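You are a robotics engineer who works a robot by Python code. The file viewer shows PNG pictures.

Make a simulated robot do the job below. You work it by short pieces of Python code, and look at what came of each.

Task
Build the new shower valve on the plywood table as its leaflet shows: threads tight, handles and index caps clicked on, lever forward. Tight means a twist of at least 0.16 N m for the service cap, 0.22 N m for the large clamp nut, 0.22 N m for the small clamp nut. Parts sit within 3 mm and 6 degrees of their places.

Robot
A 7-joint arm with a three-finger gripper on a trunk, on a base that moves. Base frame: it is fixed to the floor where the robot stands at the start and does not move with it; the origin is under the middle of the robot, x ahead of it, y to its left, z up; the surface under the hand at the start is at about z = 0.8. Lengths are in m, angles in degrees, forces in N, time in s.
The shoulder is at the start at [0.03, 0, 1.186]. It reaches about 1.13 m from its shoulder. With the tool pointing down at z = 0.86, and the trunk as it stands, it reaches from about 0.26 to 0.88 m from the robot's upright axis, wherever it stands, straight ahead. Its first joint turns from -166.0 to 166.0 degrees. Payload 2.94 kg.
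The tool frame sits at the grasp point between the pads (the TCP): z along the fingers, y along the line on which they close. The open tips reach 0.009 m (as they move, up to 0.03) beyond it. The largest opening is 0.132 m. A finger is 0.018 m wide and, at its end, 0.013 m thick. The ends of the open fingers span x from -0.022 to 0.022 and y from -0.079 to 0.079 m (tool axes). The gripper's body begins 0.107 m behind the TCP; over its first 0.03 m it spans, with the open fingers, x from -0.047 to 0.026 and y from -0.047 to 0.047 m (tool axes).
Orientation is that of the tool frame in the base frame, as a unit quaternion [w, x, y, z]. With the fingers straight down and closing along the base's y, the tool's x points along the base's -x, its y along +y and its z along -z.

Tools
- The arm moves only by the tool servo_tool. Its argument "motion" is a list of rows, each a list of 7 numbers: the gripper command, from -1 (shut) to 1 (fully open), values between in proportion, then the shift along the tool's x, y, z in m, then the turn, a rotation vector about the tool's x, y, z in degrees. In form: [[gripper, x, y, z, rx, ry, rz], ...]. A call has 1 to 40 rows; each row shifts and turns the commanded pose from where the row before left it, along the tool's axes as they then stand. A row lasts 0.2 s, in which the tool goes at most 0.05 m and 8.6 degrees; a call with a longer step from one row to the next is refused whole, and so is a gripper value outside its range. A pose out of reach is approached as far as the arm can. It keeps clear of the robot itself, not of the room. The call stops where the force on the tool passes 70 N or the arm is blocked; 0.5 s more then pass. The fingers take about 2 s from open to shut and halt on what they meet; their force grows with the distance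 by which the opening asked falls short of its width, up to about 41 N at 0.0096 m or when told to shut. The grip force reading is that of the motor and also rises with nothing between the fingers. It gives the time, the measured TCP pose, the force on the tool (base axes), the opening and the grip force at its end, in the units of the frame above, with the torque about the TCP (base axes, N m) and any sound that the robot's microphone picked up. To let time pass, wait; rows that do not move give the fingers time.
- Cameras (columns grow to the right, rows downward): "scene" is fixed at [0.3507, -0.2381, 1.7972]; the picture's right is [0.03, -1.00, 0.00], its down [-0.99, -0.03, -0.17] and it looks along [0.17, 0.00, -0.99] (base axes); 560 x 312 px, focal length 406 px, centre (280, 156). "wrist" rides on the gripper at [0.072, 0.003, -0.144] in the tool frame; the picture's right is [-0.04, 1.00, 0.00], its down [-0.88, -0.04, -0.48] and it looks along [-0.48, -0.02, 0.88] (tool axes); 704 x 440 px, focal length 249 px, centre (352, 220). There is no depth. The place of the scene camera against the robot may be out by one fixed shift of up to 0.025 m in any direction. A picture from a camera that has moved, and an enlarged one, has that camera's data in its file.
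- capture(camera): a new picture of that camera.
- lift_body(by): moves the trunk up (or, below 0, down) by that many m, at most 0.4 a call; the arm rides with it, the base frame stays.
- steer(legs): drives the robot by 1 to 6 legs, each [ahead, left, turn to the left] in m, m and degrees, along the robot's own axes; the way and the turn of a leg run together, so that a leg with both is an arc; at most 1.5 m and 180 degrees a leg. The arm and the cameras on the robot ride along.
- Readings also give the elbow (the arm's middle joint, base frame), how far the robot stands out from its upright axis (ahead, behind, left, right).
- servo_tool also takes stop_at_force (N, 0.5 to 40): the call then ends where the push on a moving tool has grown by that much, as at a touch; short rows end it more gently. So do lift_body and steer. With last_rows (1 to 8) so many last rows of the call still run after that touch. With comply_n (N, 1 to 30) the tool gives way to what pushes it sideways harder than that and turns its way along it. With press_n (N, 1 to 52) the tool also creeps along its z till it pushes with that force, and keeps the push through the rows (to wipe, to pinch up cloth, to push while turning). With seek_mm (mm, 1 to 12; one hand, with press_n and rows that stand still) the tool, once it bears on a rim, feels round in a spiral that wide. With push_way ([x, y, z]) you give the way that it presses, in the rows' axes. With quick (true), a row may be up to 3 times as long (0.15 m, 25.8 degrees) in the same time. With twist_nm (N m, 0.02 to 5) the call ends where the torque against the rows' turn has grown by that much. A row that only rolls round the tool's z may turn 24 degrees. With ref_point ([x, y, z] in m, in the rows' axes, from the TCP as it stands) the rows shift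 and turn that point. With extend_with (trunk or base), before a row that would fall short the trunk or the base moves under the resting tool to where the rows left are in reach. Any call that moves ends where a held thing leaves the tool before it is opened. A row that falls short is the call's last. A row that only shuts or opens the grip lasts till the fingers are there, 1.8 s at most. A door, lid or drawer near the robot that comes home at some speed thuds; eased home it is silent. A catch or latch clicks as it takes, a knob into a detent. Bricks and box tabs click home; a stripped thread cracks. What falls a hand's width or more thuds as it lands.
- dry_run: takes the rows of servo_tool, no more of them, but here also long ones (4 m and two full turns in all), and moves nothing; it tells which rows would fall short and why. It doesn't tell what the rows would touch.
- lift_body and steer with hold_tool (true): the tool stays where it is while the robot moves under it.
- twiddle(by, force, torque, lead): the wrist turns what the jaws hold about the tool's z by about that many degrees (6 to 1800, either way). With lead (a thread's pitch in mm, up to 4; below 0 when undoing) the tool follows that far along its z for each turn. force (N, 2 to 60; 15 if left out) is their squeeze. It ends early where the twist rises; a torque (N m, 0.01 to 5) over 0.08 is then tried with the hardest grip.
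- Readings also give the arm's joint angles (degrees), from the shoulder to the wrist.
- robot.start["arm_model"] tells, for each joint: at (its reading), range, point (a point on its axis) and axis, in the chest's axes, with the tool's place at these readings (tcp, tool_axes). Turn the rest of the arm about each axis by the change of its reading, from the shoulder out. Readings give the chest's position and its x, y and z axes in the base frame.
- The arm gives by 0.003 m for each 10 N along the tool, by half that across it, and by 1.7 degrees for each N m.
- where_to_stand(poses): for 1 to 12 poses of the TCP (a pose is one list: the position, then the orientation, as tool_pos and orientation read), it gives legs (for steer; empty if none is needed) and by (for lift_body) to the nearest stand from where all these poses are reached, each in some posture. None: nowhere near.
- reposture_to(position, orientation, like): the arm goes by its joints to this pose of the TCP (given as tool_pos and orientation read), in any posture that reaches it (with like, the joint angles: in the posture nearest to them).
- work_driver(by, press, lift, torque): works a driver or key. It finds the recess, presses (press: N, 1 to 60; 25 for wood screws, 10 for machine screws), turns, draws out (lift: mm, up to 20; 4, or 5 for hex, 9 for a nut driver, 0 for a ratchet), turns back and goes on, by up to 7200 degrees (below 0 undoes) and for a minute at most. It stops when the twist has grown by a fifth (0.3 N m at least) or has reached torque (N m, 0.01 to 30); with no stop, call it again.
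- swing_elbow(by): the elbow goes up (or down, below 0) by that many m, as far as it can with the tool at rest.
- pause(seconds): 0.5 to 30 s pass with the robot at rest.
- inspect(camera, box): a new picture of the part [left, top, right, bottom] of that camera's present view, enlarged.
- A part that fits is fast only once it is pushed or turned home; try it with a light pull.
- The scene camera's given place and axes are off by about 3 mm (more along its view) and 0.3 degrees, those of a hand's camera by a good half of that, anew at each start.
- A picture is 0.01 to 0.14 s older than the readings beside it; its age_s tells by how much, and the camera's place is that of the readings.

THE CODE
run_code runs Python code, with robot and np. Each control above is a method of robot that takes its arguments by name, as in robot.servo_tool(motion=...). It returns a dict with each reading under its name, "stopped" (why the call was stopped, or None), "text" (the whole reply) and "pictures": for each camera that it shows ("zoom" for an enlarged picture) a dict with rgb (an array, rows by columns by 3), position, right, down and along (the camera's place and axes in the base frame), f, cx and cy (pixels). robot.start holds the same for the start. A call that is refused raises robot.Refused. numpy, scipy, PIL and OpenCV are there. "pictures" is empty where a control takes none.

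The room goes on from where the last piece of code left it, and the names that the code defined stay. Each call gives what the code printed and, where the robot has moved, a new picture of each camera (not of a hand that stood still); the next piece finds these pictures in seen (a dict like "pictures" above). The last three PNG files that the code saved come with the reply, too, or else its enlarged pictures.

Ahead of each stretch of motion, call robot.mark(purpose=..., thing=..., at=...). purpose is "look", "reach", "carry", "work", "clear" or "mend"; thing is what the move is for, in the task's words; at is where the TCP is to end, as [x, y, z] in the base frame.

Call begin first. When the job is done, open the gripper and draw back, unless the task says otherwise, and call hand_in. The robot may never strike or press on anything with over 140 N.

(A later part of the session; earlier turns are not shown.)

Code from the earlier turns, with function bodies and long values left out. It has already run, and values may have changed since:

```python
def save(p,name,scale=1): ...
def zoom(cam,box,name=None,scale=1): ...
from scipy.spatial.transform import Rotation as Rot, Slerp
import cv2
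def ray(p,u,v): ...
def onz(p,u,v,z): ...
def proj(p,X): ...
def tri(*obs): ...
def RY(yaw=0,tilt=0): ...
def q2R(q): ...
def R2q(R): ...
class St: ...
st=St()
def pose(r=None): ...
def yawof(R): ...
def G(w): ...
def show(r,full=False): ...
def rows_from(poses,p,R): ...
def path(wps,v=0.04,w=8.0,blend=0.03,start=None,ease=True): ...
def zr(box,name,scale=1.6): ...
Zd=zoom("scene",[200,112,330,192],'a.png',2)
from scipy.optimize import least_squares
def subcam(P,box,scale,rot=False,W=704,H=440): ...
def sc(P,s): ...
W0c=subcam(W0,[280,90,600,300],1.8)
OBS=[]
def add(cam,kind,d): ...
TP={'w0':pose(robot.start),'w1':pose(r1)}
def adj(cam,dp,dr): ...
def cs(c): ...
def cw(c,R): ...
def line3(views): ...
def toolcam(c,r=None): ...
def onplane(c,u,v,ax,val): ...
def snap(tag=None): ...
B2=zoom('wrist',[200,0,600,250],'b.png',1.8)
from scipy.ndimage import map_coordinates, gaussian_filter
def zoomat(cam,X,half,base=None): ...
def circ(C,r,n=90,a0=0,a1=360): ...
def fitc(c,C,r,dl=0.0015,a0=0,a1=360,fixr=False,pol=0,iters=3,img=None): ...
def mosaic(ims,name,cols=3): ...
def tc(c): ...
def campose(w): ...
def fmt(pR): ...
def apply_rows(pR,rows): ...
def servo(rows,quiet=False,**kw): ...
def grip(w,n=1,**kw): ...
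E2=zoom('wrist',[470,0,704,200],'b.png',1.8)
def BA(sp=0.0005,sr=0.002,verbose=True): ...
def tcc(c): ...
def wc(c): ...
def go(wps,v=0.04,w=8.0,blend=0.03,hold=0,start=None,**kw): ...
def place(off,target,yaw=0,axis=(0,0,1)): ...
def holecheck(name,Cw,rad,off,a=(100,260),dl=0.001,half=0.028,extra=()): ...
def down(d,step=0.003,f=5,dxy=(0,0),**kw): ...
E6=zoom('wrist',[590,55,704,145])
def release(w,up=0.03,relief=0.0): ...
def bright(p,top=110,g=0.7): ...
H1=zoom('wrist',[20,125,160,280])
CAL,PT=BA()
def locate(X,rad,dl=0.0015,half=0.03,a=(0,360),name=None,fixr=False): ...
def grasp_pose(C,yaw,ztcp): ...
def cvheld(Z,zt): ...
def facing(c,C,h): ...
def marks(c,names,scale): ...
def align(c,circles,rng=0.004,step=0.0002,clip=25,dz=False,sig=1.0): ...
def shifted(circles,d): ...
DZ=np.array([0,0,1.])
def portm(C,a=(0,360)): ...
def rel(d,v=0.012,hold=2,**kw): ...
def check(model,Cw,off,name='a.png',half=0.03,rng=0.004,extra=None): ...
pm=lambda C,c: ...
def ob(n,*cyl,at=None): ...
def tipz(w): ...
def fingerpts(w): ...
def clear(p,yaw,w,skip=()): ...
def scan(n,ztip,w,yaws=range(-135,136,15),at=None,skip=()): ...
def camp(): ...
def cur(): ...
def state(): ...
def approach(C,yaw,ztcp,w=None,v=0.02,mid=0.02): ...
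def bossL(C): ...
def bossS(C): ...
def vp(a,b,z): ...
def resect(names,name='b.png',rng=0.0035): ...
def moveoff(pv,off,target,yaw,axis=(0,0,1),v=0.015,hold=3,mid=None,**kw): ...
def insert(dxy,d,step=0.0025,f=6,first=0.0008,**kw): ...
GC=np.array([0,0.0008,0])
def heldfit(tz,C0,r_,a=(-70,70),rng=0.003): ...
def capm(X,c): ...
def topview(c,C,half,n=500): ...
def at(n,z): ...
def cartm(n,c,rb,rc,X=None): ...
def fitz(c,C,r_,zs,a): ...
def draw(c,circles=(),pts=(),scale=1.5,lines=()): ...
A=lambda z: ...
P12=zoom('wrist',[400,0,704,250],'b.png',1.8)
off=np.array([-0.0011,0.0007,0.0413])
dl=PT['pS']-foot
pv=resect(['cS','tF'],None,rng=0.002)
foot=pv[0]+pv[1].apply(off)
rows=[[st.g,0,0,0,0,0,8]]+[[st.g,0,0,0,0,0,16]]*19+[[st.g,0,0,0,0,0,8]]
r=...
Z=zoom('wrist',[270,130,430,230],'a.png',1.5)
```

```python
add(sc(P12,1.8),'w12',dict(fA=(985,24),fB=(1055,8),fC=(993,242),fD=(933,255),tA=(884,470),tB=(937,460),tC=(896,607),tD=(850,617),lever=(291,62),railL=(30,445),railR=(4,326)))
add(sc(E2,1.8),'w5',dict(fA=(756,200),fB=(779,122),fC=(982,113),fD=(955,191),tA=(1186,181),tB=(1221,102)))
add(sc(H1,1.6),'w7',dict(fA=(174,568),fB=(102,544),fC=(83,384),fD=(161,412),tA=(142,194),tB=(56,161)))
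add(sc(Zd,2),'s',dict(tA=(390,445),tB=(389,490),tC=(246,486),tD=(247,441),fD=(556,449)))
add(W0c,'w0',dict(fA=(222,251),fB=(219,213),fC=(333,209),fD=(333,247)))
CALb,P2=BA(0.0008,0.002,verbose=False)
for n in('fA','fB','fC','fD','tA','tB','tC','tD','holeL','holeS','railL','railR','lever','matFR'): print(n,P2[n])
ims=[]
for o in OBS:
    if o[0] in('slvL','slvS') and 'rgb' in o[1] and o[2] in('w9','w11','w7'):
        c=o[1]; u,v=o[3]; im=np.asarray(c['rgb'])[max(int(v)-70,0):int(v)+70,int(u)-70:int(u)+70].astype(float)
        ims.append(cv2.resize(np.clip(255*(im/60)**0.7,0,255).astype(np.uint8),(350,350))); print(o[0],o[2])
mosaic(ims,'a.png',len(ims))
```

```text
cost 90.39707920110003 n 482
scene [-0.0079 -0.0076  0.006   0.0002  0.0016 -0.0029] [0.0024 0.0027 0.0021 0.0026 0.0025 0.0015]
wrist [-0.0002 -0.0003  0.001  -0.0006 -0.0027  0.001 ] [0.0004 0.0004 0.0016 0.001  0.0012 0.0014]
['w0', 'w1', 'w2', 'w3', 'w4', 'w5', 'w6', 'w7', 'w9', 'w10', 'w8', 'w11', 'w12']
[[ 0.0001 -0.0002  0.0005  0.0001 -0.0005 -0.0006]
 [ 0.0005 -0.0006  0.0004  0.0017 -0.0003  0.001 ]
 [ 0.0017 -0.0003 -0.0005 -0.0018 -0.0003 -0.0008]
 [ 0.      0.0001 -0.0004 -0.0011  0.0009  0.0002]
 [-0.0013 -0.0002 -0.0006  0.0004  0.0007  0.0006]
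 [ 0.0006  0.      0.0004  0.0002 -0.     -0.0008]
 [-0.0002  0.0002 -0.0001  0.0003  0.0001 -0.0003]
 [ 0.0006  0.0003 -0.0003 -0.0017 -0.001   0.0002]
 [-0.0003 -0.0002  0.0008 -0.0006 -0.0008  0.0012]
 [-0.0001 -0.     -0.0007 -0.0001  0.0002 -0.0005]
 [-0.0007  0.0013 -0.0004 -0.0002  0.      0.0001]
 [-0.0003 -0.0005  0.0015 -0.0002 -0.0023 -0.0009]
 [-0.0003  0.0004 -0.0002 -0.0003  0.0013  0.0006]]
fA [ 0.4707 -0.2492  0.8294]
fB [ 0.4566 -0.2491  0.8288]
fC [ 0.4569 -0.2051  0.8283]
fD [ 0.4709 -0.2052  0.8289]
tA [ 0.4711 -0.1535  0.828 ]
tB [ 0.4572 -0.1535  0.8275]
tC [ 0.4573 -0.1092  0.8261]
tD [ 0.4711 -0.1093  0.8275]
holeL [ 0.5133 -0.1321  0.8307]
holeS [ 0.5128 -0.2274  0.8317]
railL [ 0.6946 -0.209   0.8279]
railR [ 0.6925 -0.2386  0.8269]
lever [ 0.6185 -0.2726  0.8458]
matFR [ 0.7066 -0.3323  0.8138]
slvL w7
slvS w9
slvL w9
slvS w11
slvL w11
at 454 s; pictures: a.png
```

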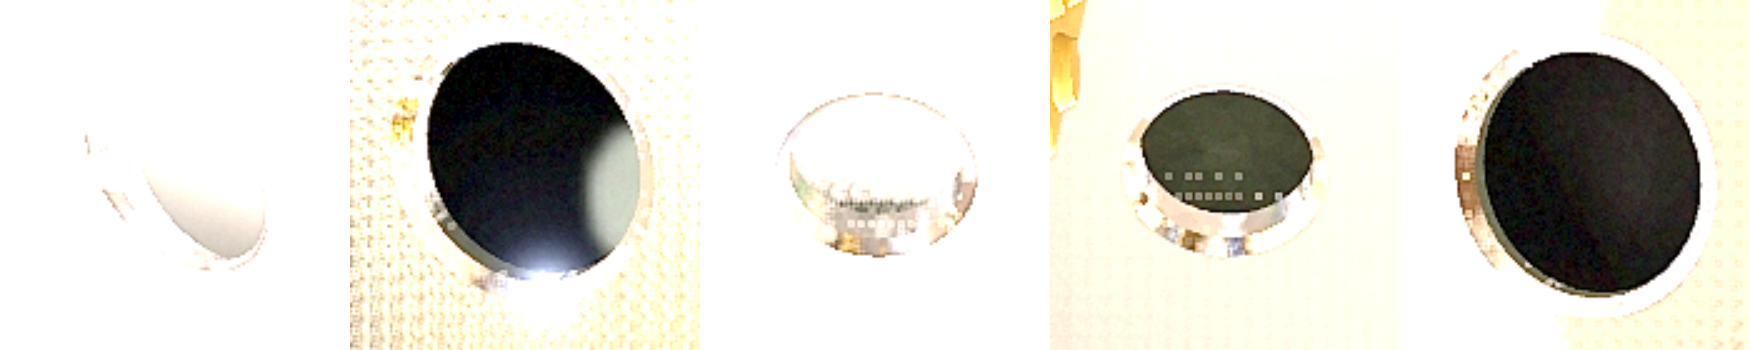

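```python
names=['fA','fB','fC','fD','tA','tB','tC','tD','holeL','holeS']; Xs=np.array([P2[n] for n in names])
co=np.linalg.lstsq(np.c_[Xs[:,0]-0.513,Xs[:,1]+0.18,np.ones(len(Xs))],Xs[:,2],rcond=None)[0]; print('plane',co)
def onplate(c,u,v,dz=0):
    o,d=ray(c,u,v); n=np.array([-co[0],-co[1],1]); p0=np.array([0.513,-0.18,co[2]+dz]); return o+d*((p0-o)@n)/(d@n)
cE6=st.ba(sc(E6,1.6),'w6'); cH1=st.ba(sc(H1,1.6),'w7'); cP12=st.ba(sc(P12,1.8),'w12')
for z_ in (0.8135,0.818):
    pts=[onz(cE6,*uv,z_) for uv in[(778,147),(757,200),(744,260),(745,320),(765,365),(800,397)]]+[onz(cH1,*uv,z_) for uv in[(303,222),(345,228),(395,255),(435,290),(460,320)]]
    pts=np.array(pts); s=least_squares(lambda x:np.linalg.norm(pts[:,:2]-x[:2],axis=1)-x[2],[0.51,-0.18,0.026]); print(z_,s.x,np.abs(s.fun).max())
# plate outline from the scene camera, now unobstructed
Sp=zoom('scene',[200,112,315,190]); cSp=st.ba(Sp,'s')
def plateview(c,n=900,half=0.125):
    xs=np.linspace(half,-half,n); X,Y=np.meshgrid(xs,xs,indexing='ij'); P=np.stack([0.513+X,-0.18+Y,co[2]+co[0]*X+co[1]*Y],-1)
    u=proj(c,P.reshape(-1,3)).reshape(n,n,2).astype(np.float32)-0.5
    im=cv2.remap(np.ascontiguousarray(c['rgb']).astype(np.uint8),u[...,0],u[...,1],cv2.INTER_CUBIC)
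    return im
save(plateview(cSp,1000),'a.png'); save(plateview(st.ba(P12,'w12'),1000),'b.png')
```

```text
plane [ 0.0626 -0.0155  0.8311]
0.8135 [ 0.4932 -0.1813  0.0252] 0.0006685013088191076
0.818 [ 0.4929 -0.1812  0.0294] 0.0019654299185027264
at 454 s; pictures: a.png, b.png
```

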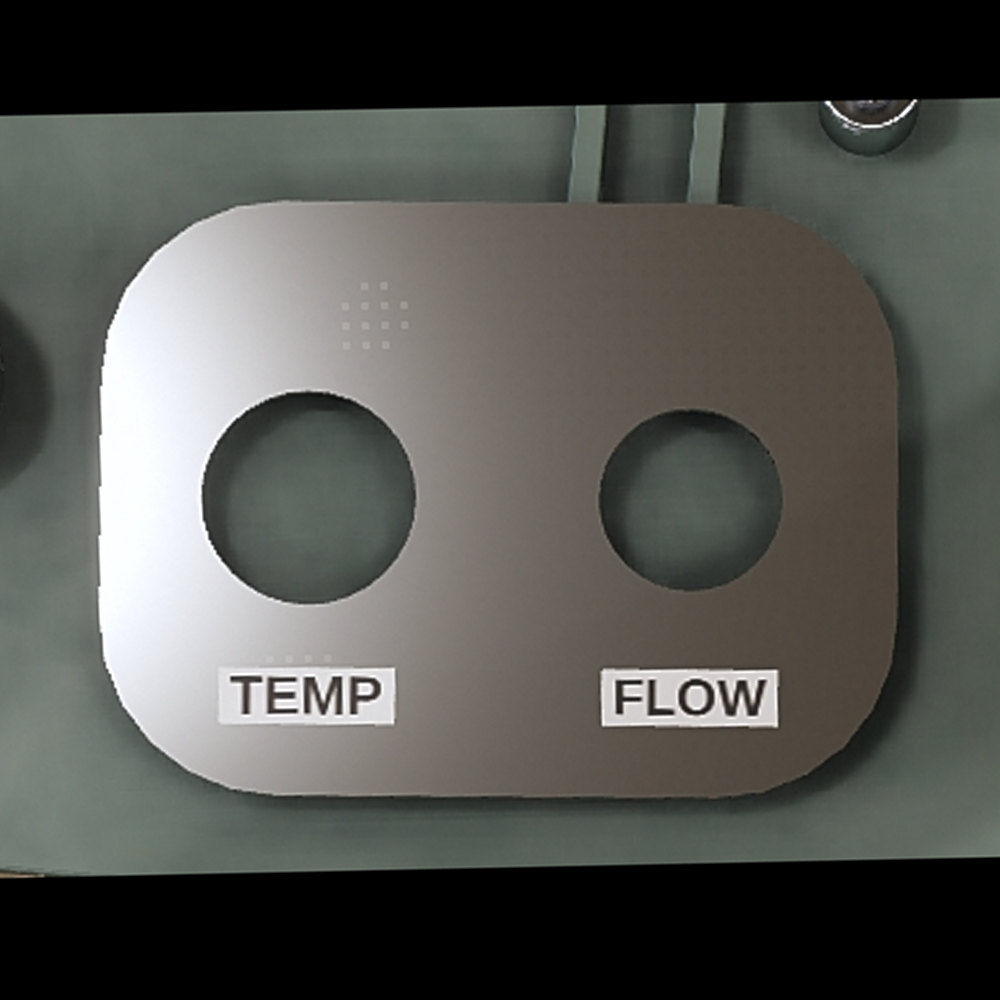

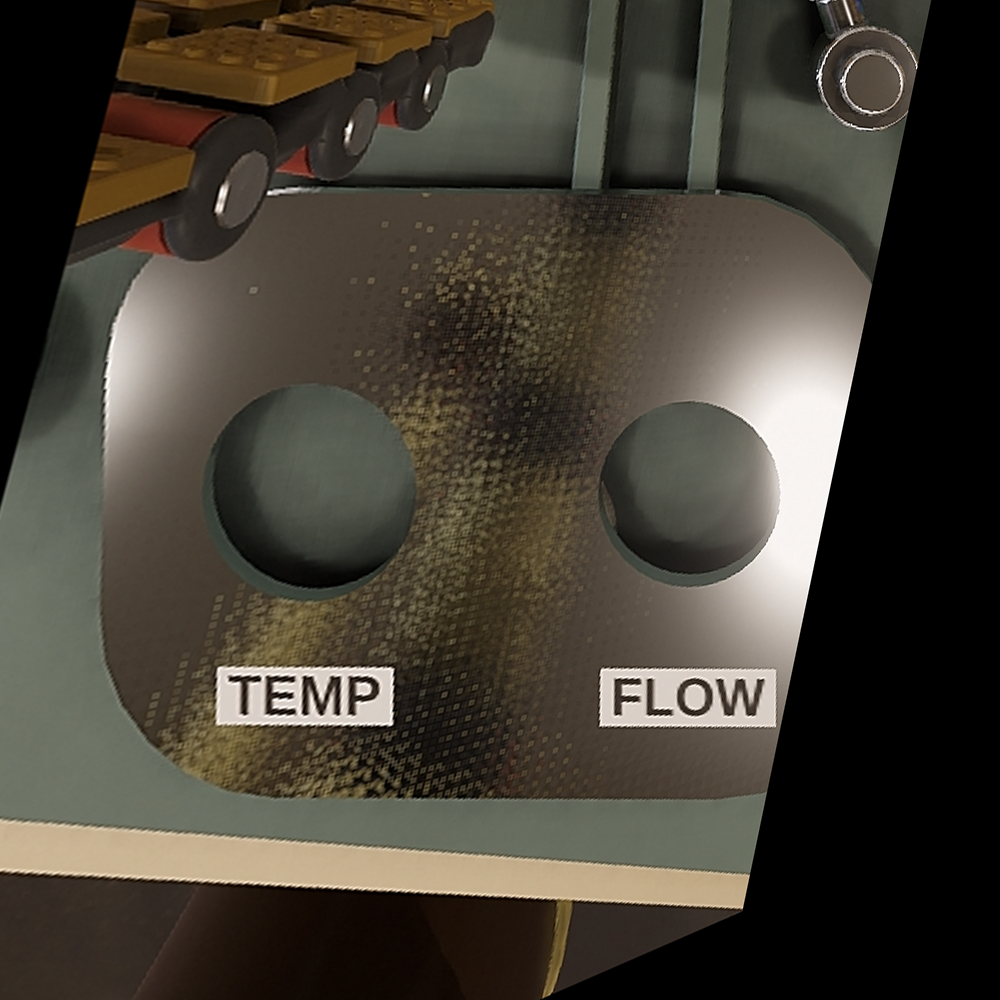

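```python
pc,Rc=cur()
PC=np.array([0.5132,-0.1799,0.829]); PY=-0.3
p=np.array([PC[0]-0.0002,PC[1]-0.0386,0.836])
wps=[(pc+[0,0,0.03],Rc,None),(pc+[0,0,0.095],Rc,None),([0.512,-0.38,1.0],RY(-100),G(0.09)),(p+[0,-0.01,0.12],RY(-170),1),(p+[0,0,0.075],RY(-180.3),1),(p+[0,0,0.035],RY(-180.3),1)]
print(robot.dry_run(motion=path(wps,start=(pc,Rc)))['text'])
robot.mark(purpose="reach",thing="cover plate, which lies over the rings",at=list(map(float,p)))
go(wps,hold=3,start=(pc,Rc)); state()
w13=robot.capture(camera='wrist')['pictures']['wrist']; TP['w13']=campose(w13)
P13=zoom('wrist',[110,40,560,321],'a.png',2)
zoom('scene',[340,110,410,190],'b.png',2);
```

```text
every row is in reach
t=459.4 p=[ 0.5123 -0.2188  0.8705] yaw=-180.0 z=[ 0.002  0.004 -1.   ] F=[0.2, 0.0, 1.3] T=[0.03, 0.0, 0.02] gap=0.1312 gf=0.1 j=[24.6, 18.9, 39.7, 91.9, 0.7, 29.1, 154.9] stop=None {'mean force': [-0.04, 0.3, -0.28], "joints allow a turn about the tool's z of": [10.0, -320.0]}
cmd [ 0.513  -0.2185  0.871 ] yaw=179.70 z=[-0.  0.] | cam [ 0.5123 -0.218   0.8701] yaw=179.96 z=[0.0064 0.0045] | fused [ 0.5123 -0.2184  0.8703] yaw=179.98 z=[0.0042 0.0043]
at 459 s; pictures: scene, wrist, a.png, b.png
```

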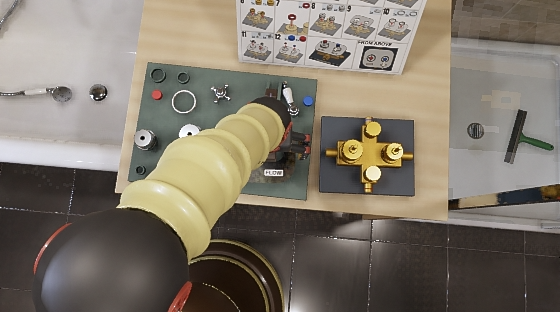

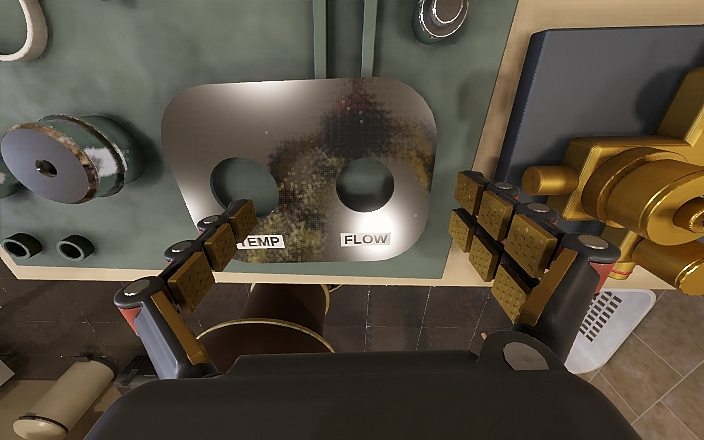

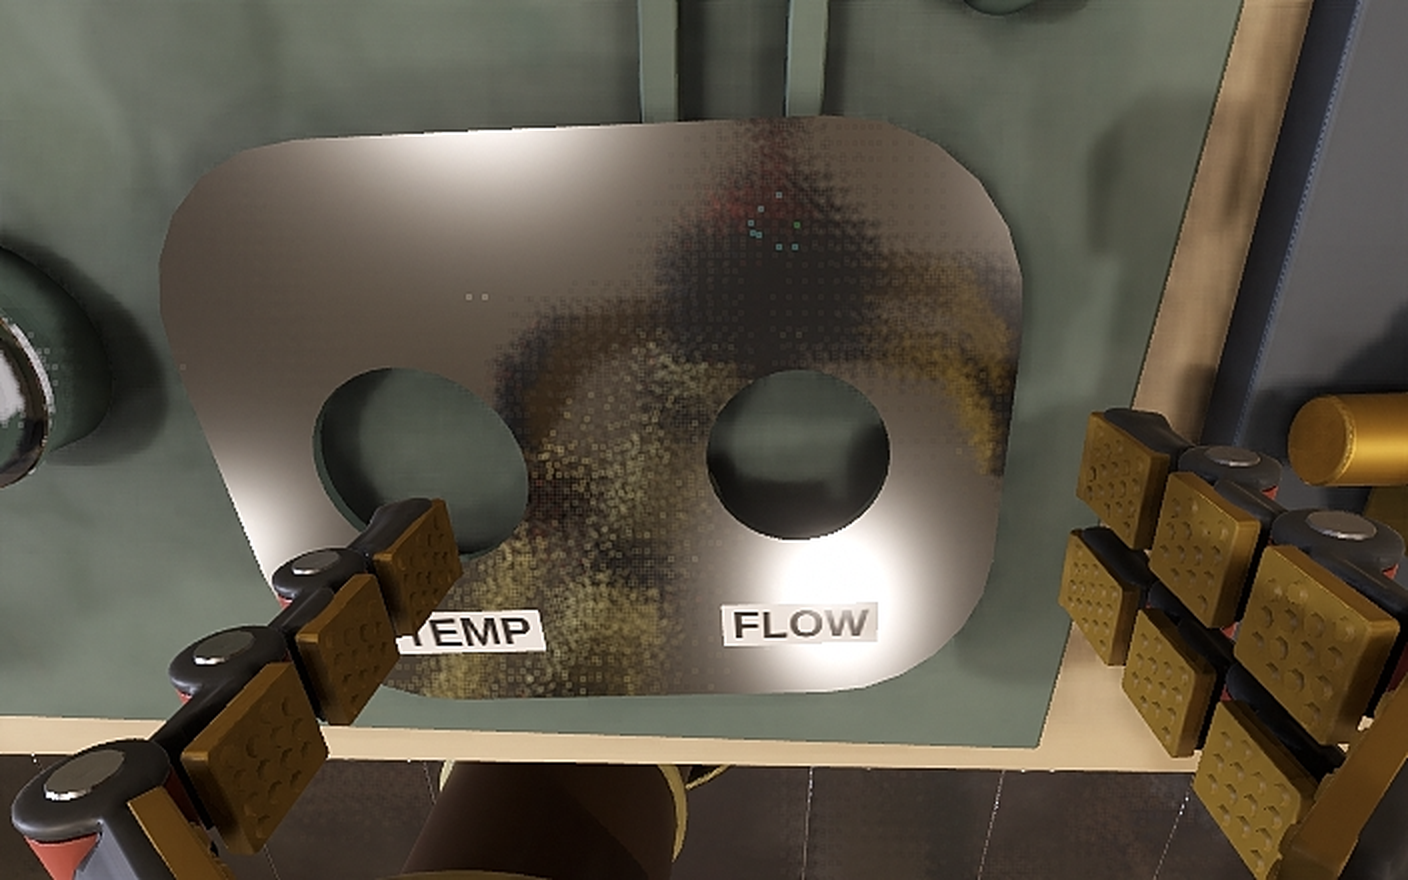

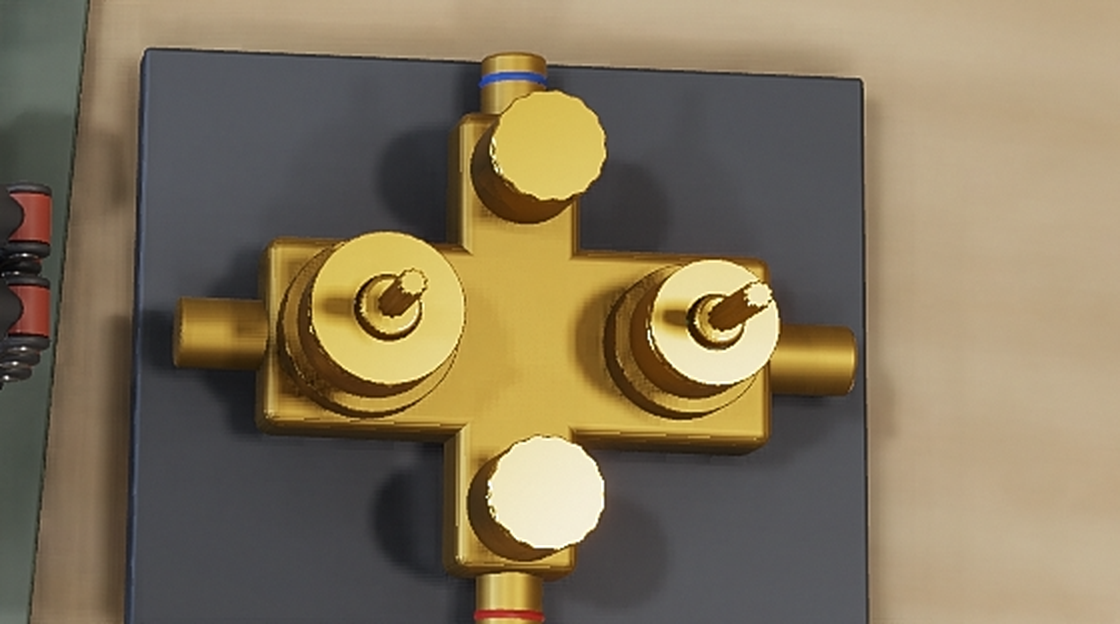

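```python
DIM=np.array([0.0745,0.100,0.0267,0.0228,0.048])
def plate_pts(D=None,labels=True):
    ha,hb,rL,rS,s=DIM if D is None else D
    P=[];N=[]
    for b in np.linspace(-0.05,0.05,40):
        P+=[[ha,b,0],[-ha,b,0]];N+=[[1,0,0],[-1,0,0]]
    for a in np.linspace(-0.027,0.027,24):
        P+=[[a,hb,0],[a,-hb,0]];N+=[[0,1,0],[0,-1,0]]
    for t_ in np.radians(np.arange(0,360,5)):
        c_,s_=np.cos(t_),np.sin(t_); P+=[[rL*c_,s+rL*s_,0],[rS*c_,-s+rS*s_,0]];N+=[[-c_,-s_,0]]*2
    return np.array(P),np.array(N,float)
def plate_T(x): return x[:3],Rot.from_rotvec(x[3:6])
def fitplate(cams,p0,R0_,dims=False,dls=(0.004,0.002,0.001,0.0007),mask=None):
    x=np.zeros(11); x[6:]=DIM
    ims=[gaussian_filter(np.asarray(c['rgb'],float),(0.8,0.8,0)) for c in cams]
    def W(x):
        P,N=plate_pts(x[6:]); R=Rot.from_rotvec(x[3:6])*R0_; return p0+x[:3]+R.apply(P),R.apply(N)
    for dl in dls:
        P,N=W(x); M=[]
        for c,im in zip(cams,ims):
            H,Wd=im.shape[:2]; vis=((np.array(c['position'])-P)*N).sum(1)<0.004
            ds=np.linspace(-dl,dl,41); U=np.array([proj(c,P+d*N) for d in ds])
            V=np.stack([map_coordinates(im[...,k],[U[...,1]-.5,U[...,0]-.5],order=1,mode='nearest') for k in range(3)],-1)
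            g=np.linalg.norm(np.gradient(V,axis=0),axis=-1)*np.exp(-0.5*(ds/dl)**2)[:,None]; i=g.argmax(0)
            ok=vis&(i>0)&(i<40)&(U[20,:,0]>2)&(U[20,:,0]<Wd-2)&(U[20,:,1]>2)&(U[20,:,1]<H-2)&(g.max(0)>2.0*np.median(g,axis=0))
            if mask is not None: ok&=mask(c,U[20])
            T=np.cross(N,(Rot.from_rotvec(x[3:6])*R0_).apply([0,0,1])); t2=proj(c,P+1e-4*T)-U[20]; t2/=np.linalg.norm(t2,axis=1)[:,None]
            M.append((c,ok,U[i,np.arange(len(P))],np.c_[-t2[:,1],t2[:,0]]))
        def res(y):
            xx=np.r_[y,DIM] if not dims else y
            P,_=W(xx); return np.concatenate([((proj(c,P)-u)*n).sum(1)[ok] for c,ok,u,n in M]+([(xx[6:]-DIM)/0.001] if dims else []))
        s=least_squares(res,x if dims else x[:6],loss='cauchy',f_scale=0.5,x_scale=np.r_[[1e-3]*3,[1e-2]*3,[1e-3]*5][:11 if dims else 6])
        x=s.x if dims else np.r_[s.x,DIM]
    R=Rot.from_rotvec(x[3:6])*R0_; p=p0+x[:3]
    print('plate',p,'normal',R.apply([0,0,1]),'a-axis',R.apply([1,0,0]),'dims',x[6:],'n',len(s.fun),'med',np.median(np.abs(s.fun)).round(2))
    return p,R,x[6:]
def drawplate(c,p,R,scale=2):
    P,_=plate_pts(); im=cv2.resize(np.ascontiguousarray(c['rgb']).astype(np.uint8),None,fx=scale,fy=scale,interpolation=cv2.INTER_CUBIC)
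    for q in proj(c,p+R.apply(P))*scale: cv2.circle(im,(int(q[0]),int(q[1])),1,(255,0,255),-1)
    return im
add(sc(P13,2),'w13',dict(fA=(877,602),fB=(876,641),fC=(724,645),fD=(721,606),tA=(538,610),tB=(546,649),matNR=(1040,746)))
for n,rad in dict(slvL=0.0058).items():
    z=zoomat('wrist',PT[n],0.025,w13); c=wc(z); d,s=align(c,[(PT[n],rad)],0.003,0.0003); add(z,'w13',{n:proj(c,PT[n]+d)}); print(n,d,s)
Lz=zoom('wrist',[400,0,560,100],'c.png',1.5)
R00=Rot.from_euler('zy',[-0.3,-1.6],degrees=True)
pa,Ra,Dm=fitplate([wc(P13)],PC,R00)
pb,Rb,Dm=fitplate([wc(P13),st.ba(P12,'w12'),st.ba(E2,'w5'),st.ba(B2,'w2'),cSp],pa,Ra,dims=True)
save(drawplate(wc(P13),pb,Rb),'a.png')
```

```text
slvL [-0.0001 -0.0002  0.    ] 0.525711679383584
plate [ 0.5141 -0.1799  0.829 ] normal [-0.0301  0.0103  0.9995] a-axis [ 0.9995 -0.0054  0.0302] dims [0.0745 0.1    0.0267 0.0228 0.048 ] n 78 med 0.07
plate [ 0.5138 -0.1797  0.8298] normal [-0.0342  0.0158  0.9993] a-axis [ 0.9994 -0.0049  0.0342] dims [0.0748 0.0998 0.027  0.023  0.0478] n 349 med 0.07
at 459 s; pictures: c.png, a.png
```

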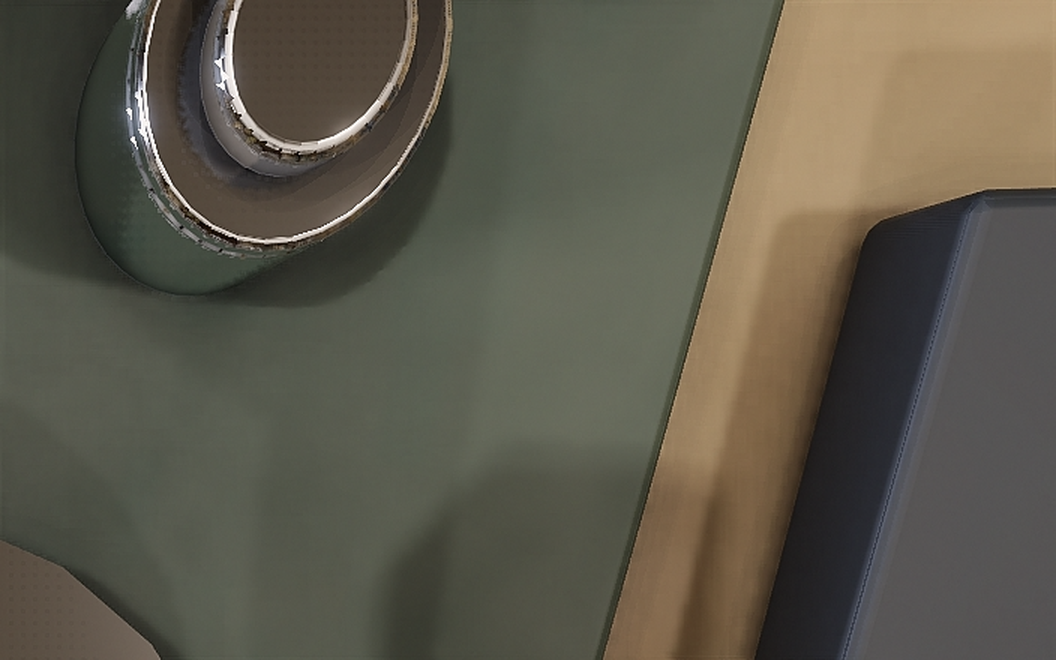

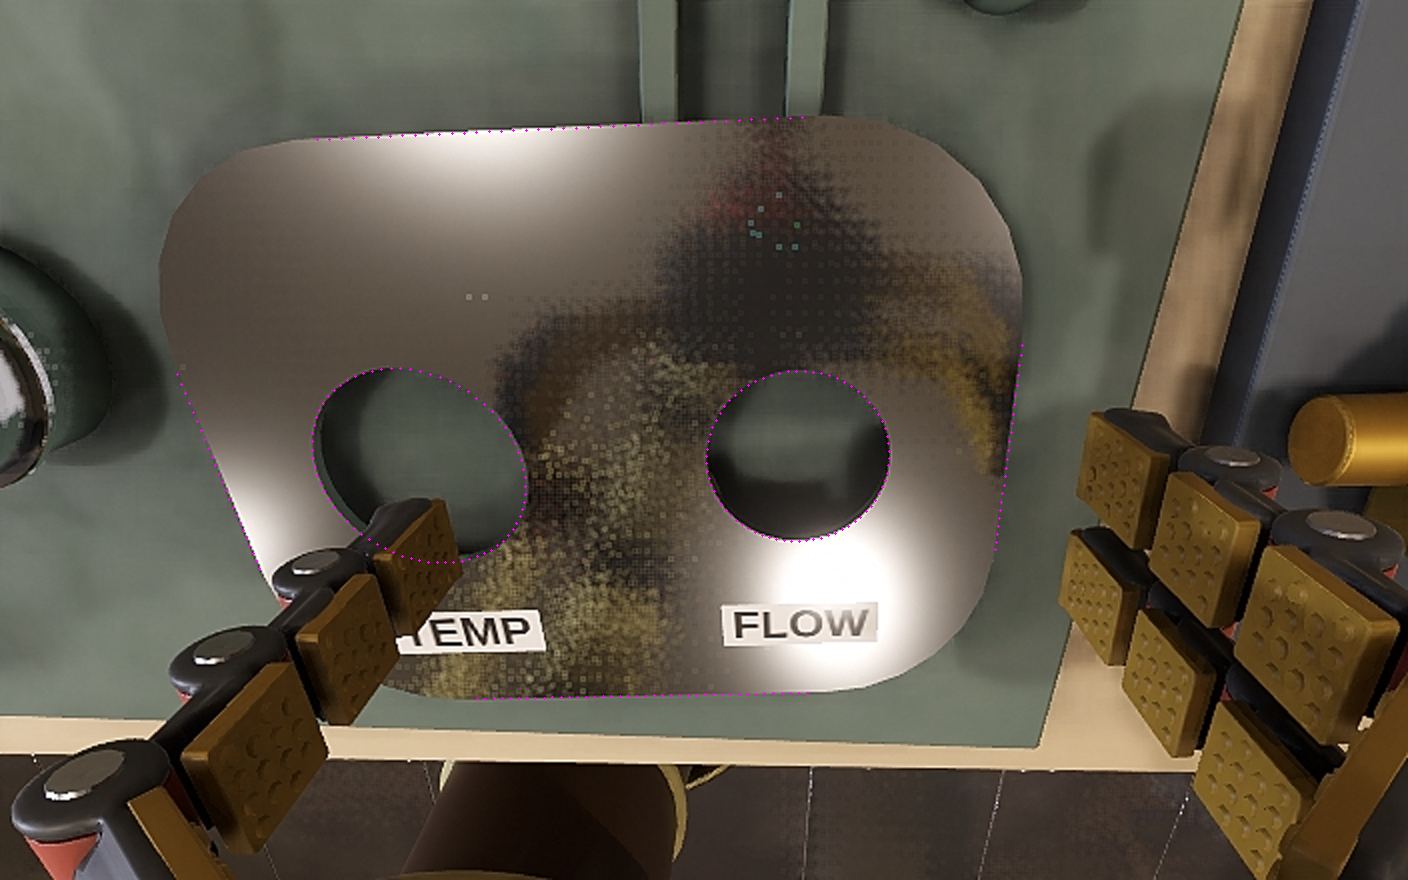

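```python
DIM=np.array([0.075,0.100,0.027,0.023,0.048])
pa,Ra,_=fitplate([wc(P13)],pb,Rb)
def plategrasp(pp,Rp,h=0.0063):
    R=Rp*RY(-180); return pp+Rp.apply([0,-0.0389,h])-R.apply(GC),R
p,R=plategrasp(pa,Ra)
pc,Rc=camp(); pf,Rf=cur(); print(fmt((p,R)))
go([(p+R.apply([0,0,-0.016]),R,1),(p,R,1)],v=0.008,hold=1,start=(pc,Rc),stop_at_force=5); state()
Pz=zoom('wrist',[110,40,560,321]); tp=tcc(Pz)
q,Q,_=fitplate([tp],R.inv().apply(pa-p),R.inv()*Ra)
save(drawplate(tp,q,Q),'a.png')
zoom('wrist',[190,165,310,240],'b.png',1.4); zoom('wrist',[410,160,530,260],'c.png',1.4);
```

```text
plate [ 0.5136 -0.1798  0.8289] normal [-0.0358  0.0112  0.9993] a-axis [ 0.9993 -0.0049  0.0359] dims [0.075 0.1   0.027 0.023 0.048] n 78 med 0.02
[ 0.5132 -0.2178  0.8356] yaw=179.70 z=[ 0.0358 -0.0112]
t=461.3 p=[ 0.5139 -0.218   0.8367] yaw=179.4 z=[ 0.0319 -0.0102 -0.9994] F=[0.4, 0.3, 0.1] T=[-0.02, 0.03, -0.04] gap=0.1312 gf=0.1 j=[24.5, 21.2, 41.8, 91.2, 0.8, 23.5, 155.2] stop=None {"joints allow a turn about the tool's z of": [10.0, -320.0]}
cmd [ 0.5132 -0.2178  0.8356] yaw=179.70 z=[ 0.0358 -0.0112] | cam [ 0.5149 -0.2186  0.8357] yaw=179.53 z=[ 0.038  -0.0112] | fused [ 0.5144 -0.2183  0.8362] yaw=179.48 z=[ 0.035  -0.0107]
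plate [-0.0008 -0.0383  0.0069] normal [-0.0002 -0.0018 -1.    ] a-axis [ 1.     -0.0032 -0.0002] dims [0.075 0.1   0.027 0.023 0.048] n 81 med 0.05
at 461 s; pictures: scene, wrist, a.png, b.png, c.png
```

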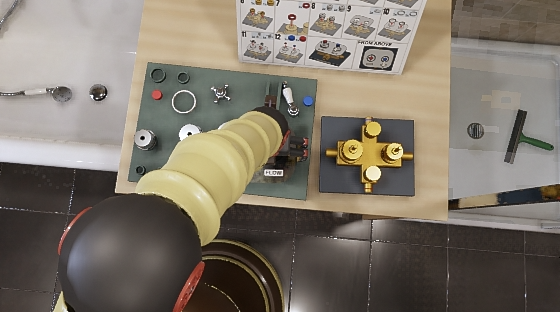

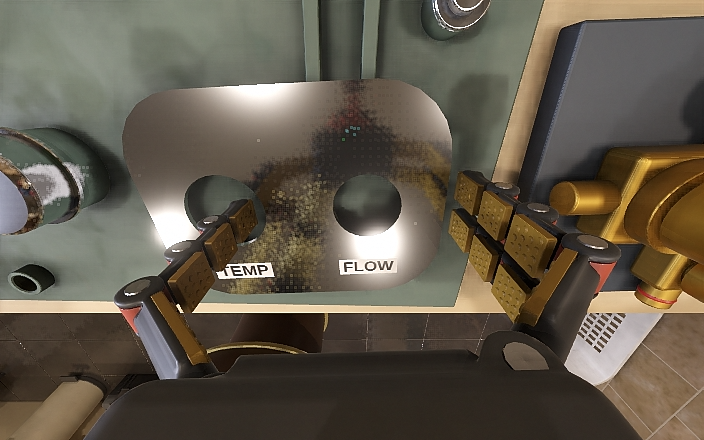

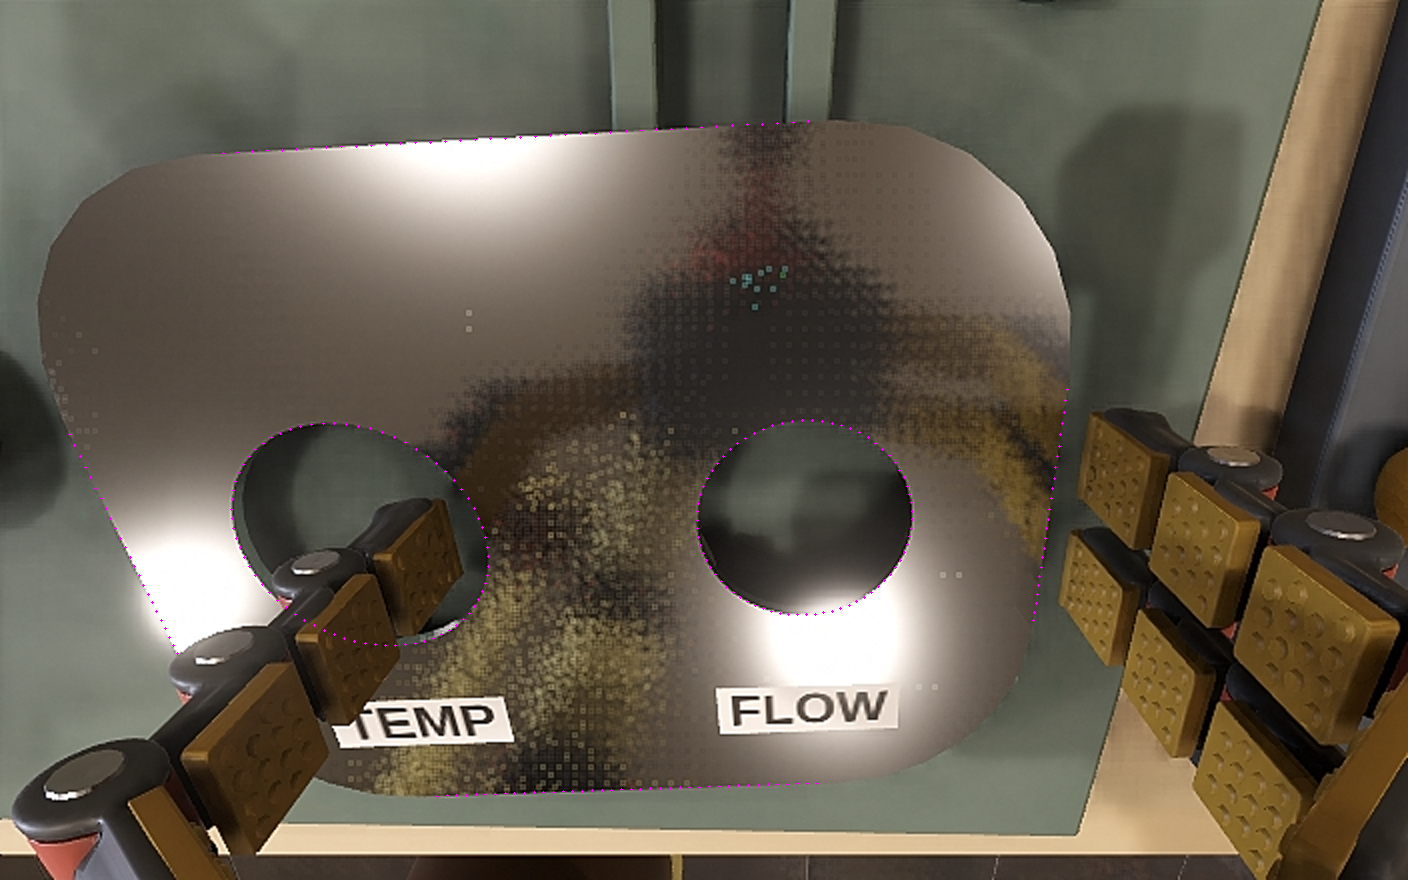

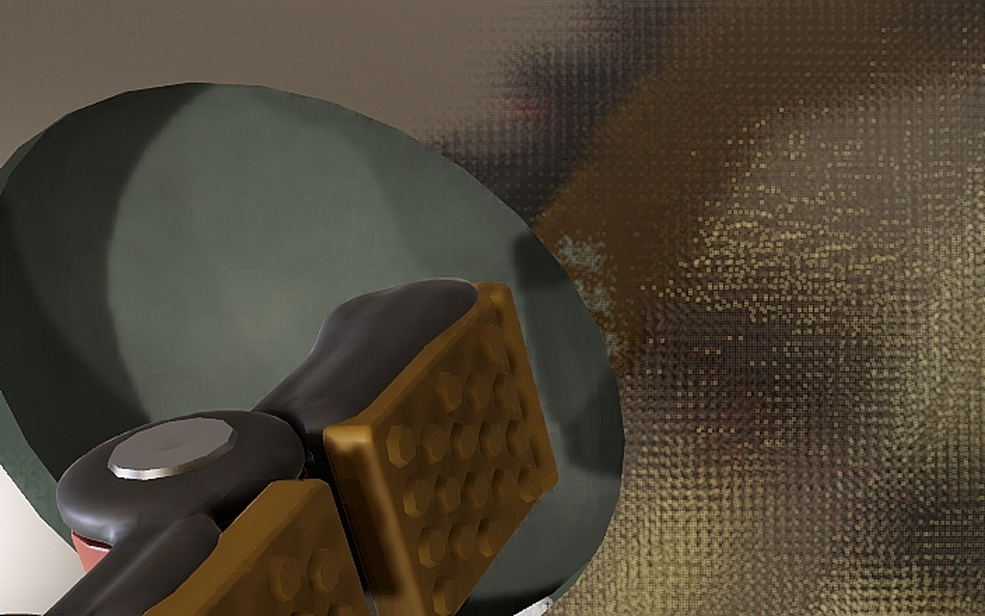

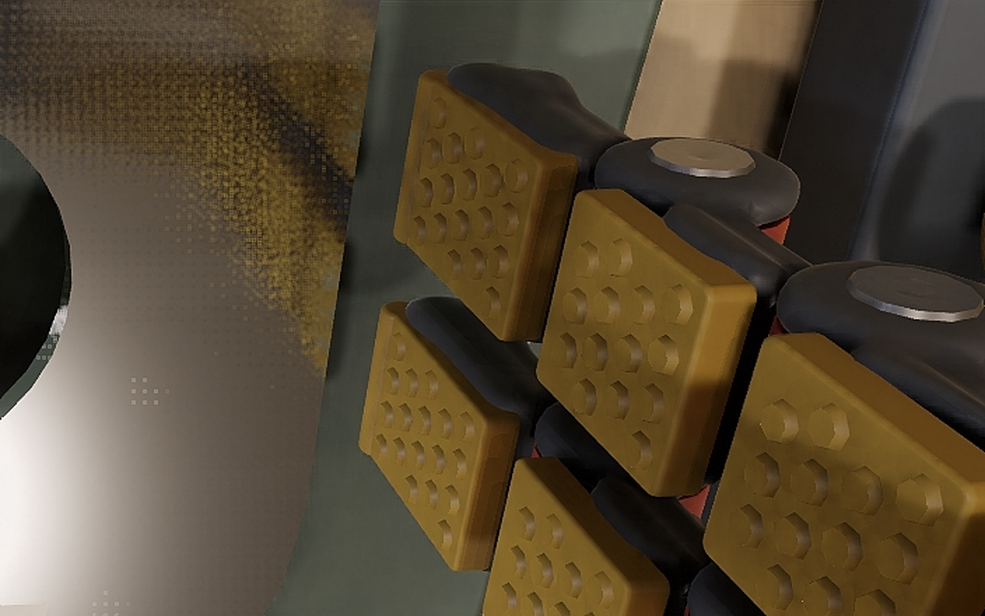

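```python
servo([[1,0,0,0.0016,0,0,0]],quiet=True)
grip(0.112); state()
Pz=zoom('wrist',[110,40,560,321]); tp=tcc(Pz); q,Q,_=fitplate([tp],q,Q)
zoom('wrist',[190,165,310,240],'b.png',1.4); zoom('wrist',[410,160,530,260],'c.png',1.4);
```

```text
t=463.3 p=[ 0.5138 -0.2177  0.8354] yaw=179.6 z=[ 0.0339 -0.0181 -0.9993] F=[-1.1, 2.6, 1.9] T=[-0.02, -0.04, 0.06] gap=0.1206 gf=31.5 j=[24.3, 21.3, 41.9, 91.2, -0.3, 23.2, 156.3] stop=None {'mean force': [0.05, 0.27, 0.65], "joints allow a turn about the tool's z of": [10.0, -320.0]}
cmd [ 0.5133 -0.2178  0.834 ] yaw=179.70 z=[ 0.0358 -0.0112] | cam [ 0.5144 -0.2182  0.8352] yaw=179.54 z=[ 0.0364 -0.0174] | fused [ 0.5141 -0.2179  0.8353] yaw=179.59 z=[ 0.0351 -0.0177]
plate [-0.0003 -0.0392  0.0053] normal [-0.0023  0.0163 -0.9999] a-axis [ 1.      0.0008 -0.0023] dims [0.075 0.1   0.027 0.023 0.048] n 79 med 0.08
at 463 s; pictures: scene, wrist, b.png, c.png
```

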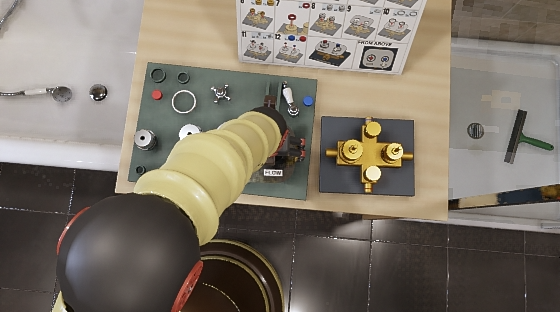

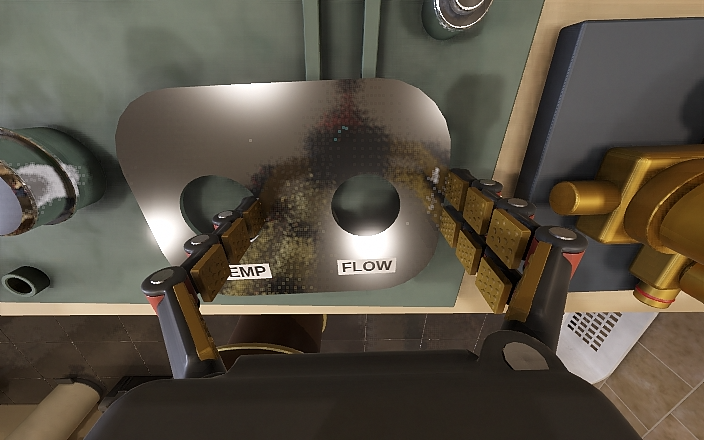

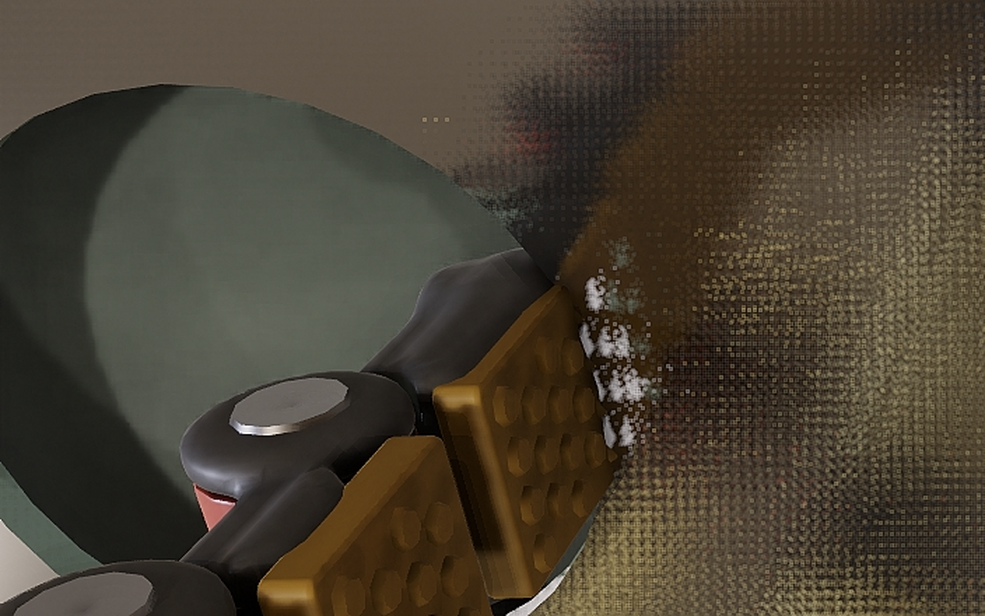

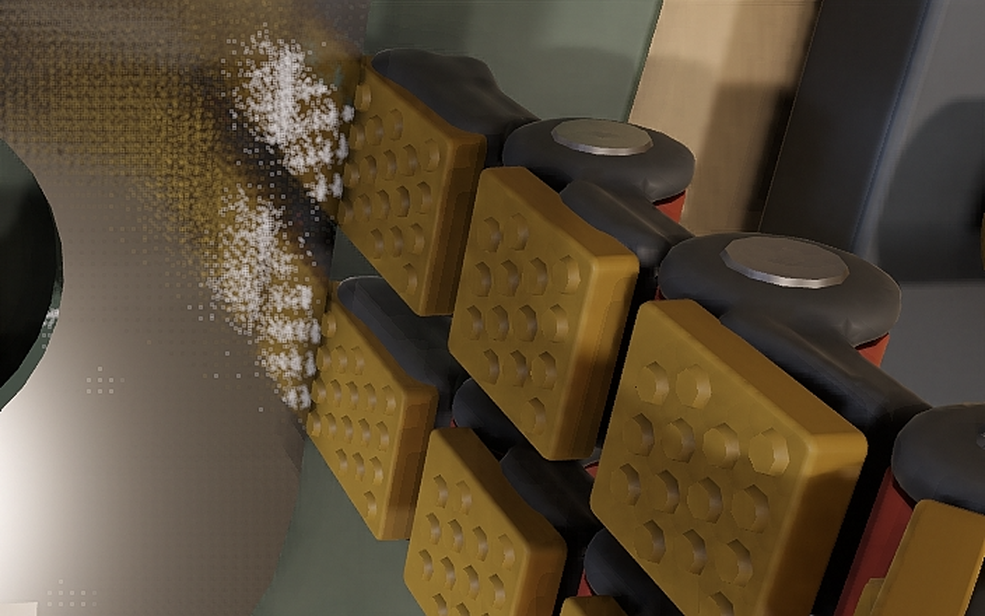

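```python
pg=cur()
def plate_place(q,Q,target,yaw):
    """tool pose that puts the held plate (pose q,Q in the tool) level at target with its a-axis at yaw"""
    R=Rot.from_euler('z',yaw,degrees=True)*Q.inv(); return np.array(target)-R.apply(q),R
robot.mark(purpose="carry",thing="cover plate, set aside to uncover the rings",at=[0.742,0.04,0.835])
pp=pg[0]+pg[1].apply(q)
p,R=plate_place(q,Q,pp+[0,0,0.065],0)
go([(pg[0]+[0,0,0.012],None,None),(p,R,None)],v=0.02,hold=3,start=pg); state()
Pz=zoom('wrist',[110,40,560,321]); tp=tcc(Pz); q,Q,_=fitplate([tp],q,Q)
save(drawplate(tp,q,Q),'a.png')
```

```text
t=465.2 p=[ 0.5141 -0.2181  0.9005] yaw=179.8 z=[-0.002  -0.012  -0.9999] F=[0.3, 1.3, -1.9] T=[-0.06, 0.03, 0.02] gap=0.1206 gf=31.8 j=[24.1, 16.3, 38.4, 93.0, -1.1, 31.6, 157.0] stop=None {'mean force': [-0.47, 0.06, -1.76], "joints allow a turn about the tool's z of": [10.0, -330.0]}
cmd [ 0.5146 -0.2179  0.9003] yaw=-179.95 z=[-0.0023 -0.0163] | cam [ 0.5139 -0.2178  0.9005] yaw=179.75 z=[ 0.0026 -0.0123] | fused [ 0.514  -0.2179  0.9005] yaw=179.76 z=[ 0.0003 -0.0122]
plate [-0.0003 -0.0391  0.0054] normal [-0.0017  0.0189 -0.9998] a-axis [ 1.      0.0008 -0.0017] dims [0.075 0.1   0.027 0.023 0.048] n 85 med 0.08
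at 465 s; pictures: scene, wrist, a.png
```

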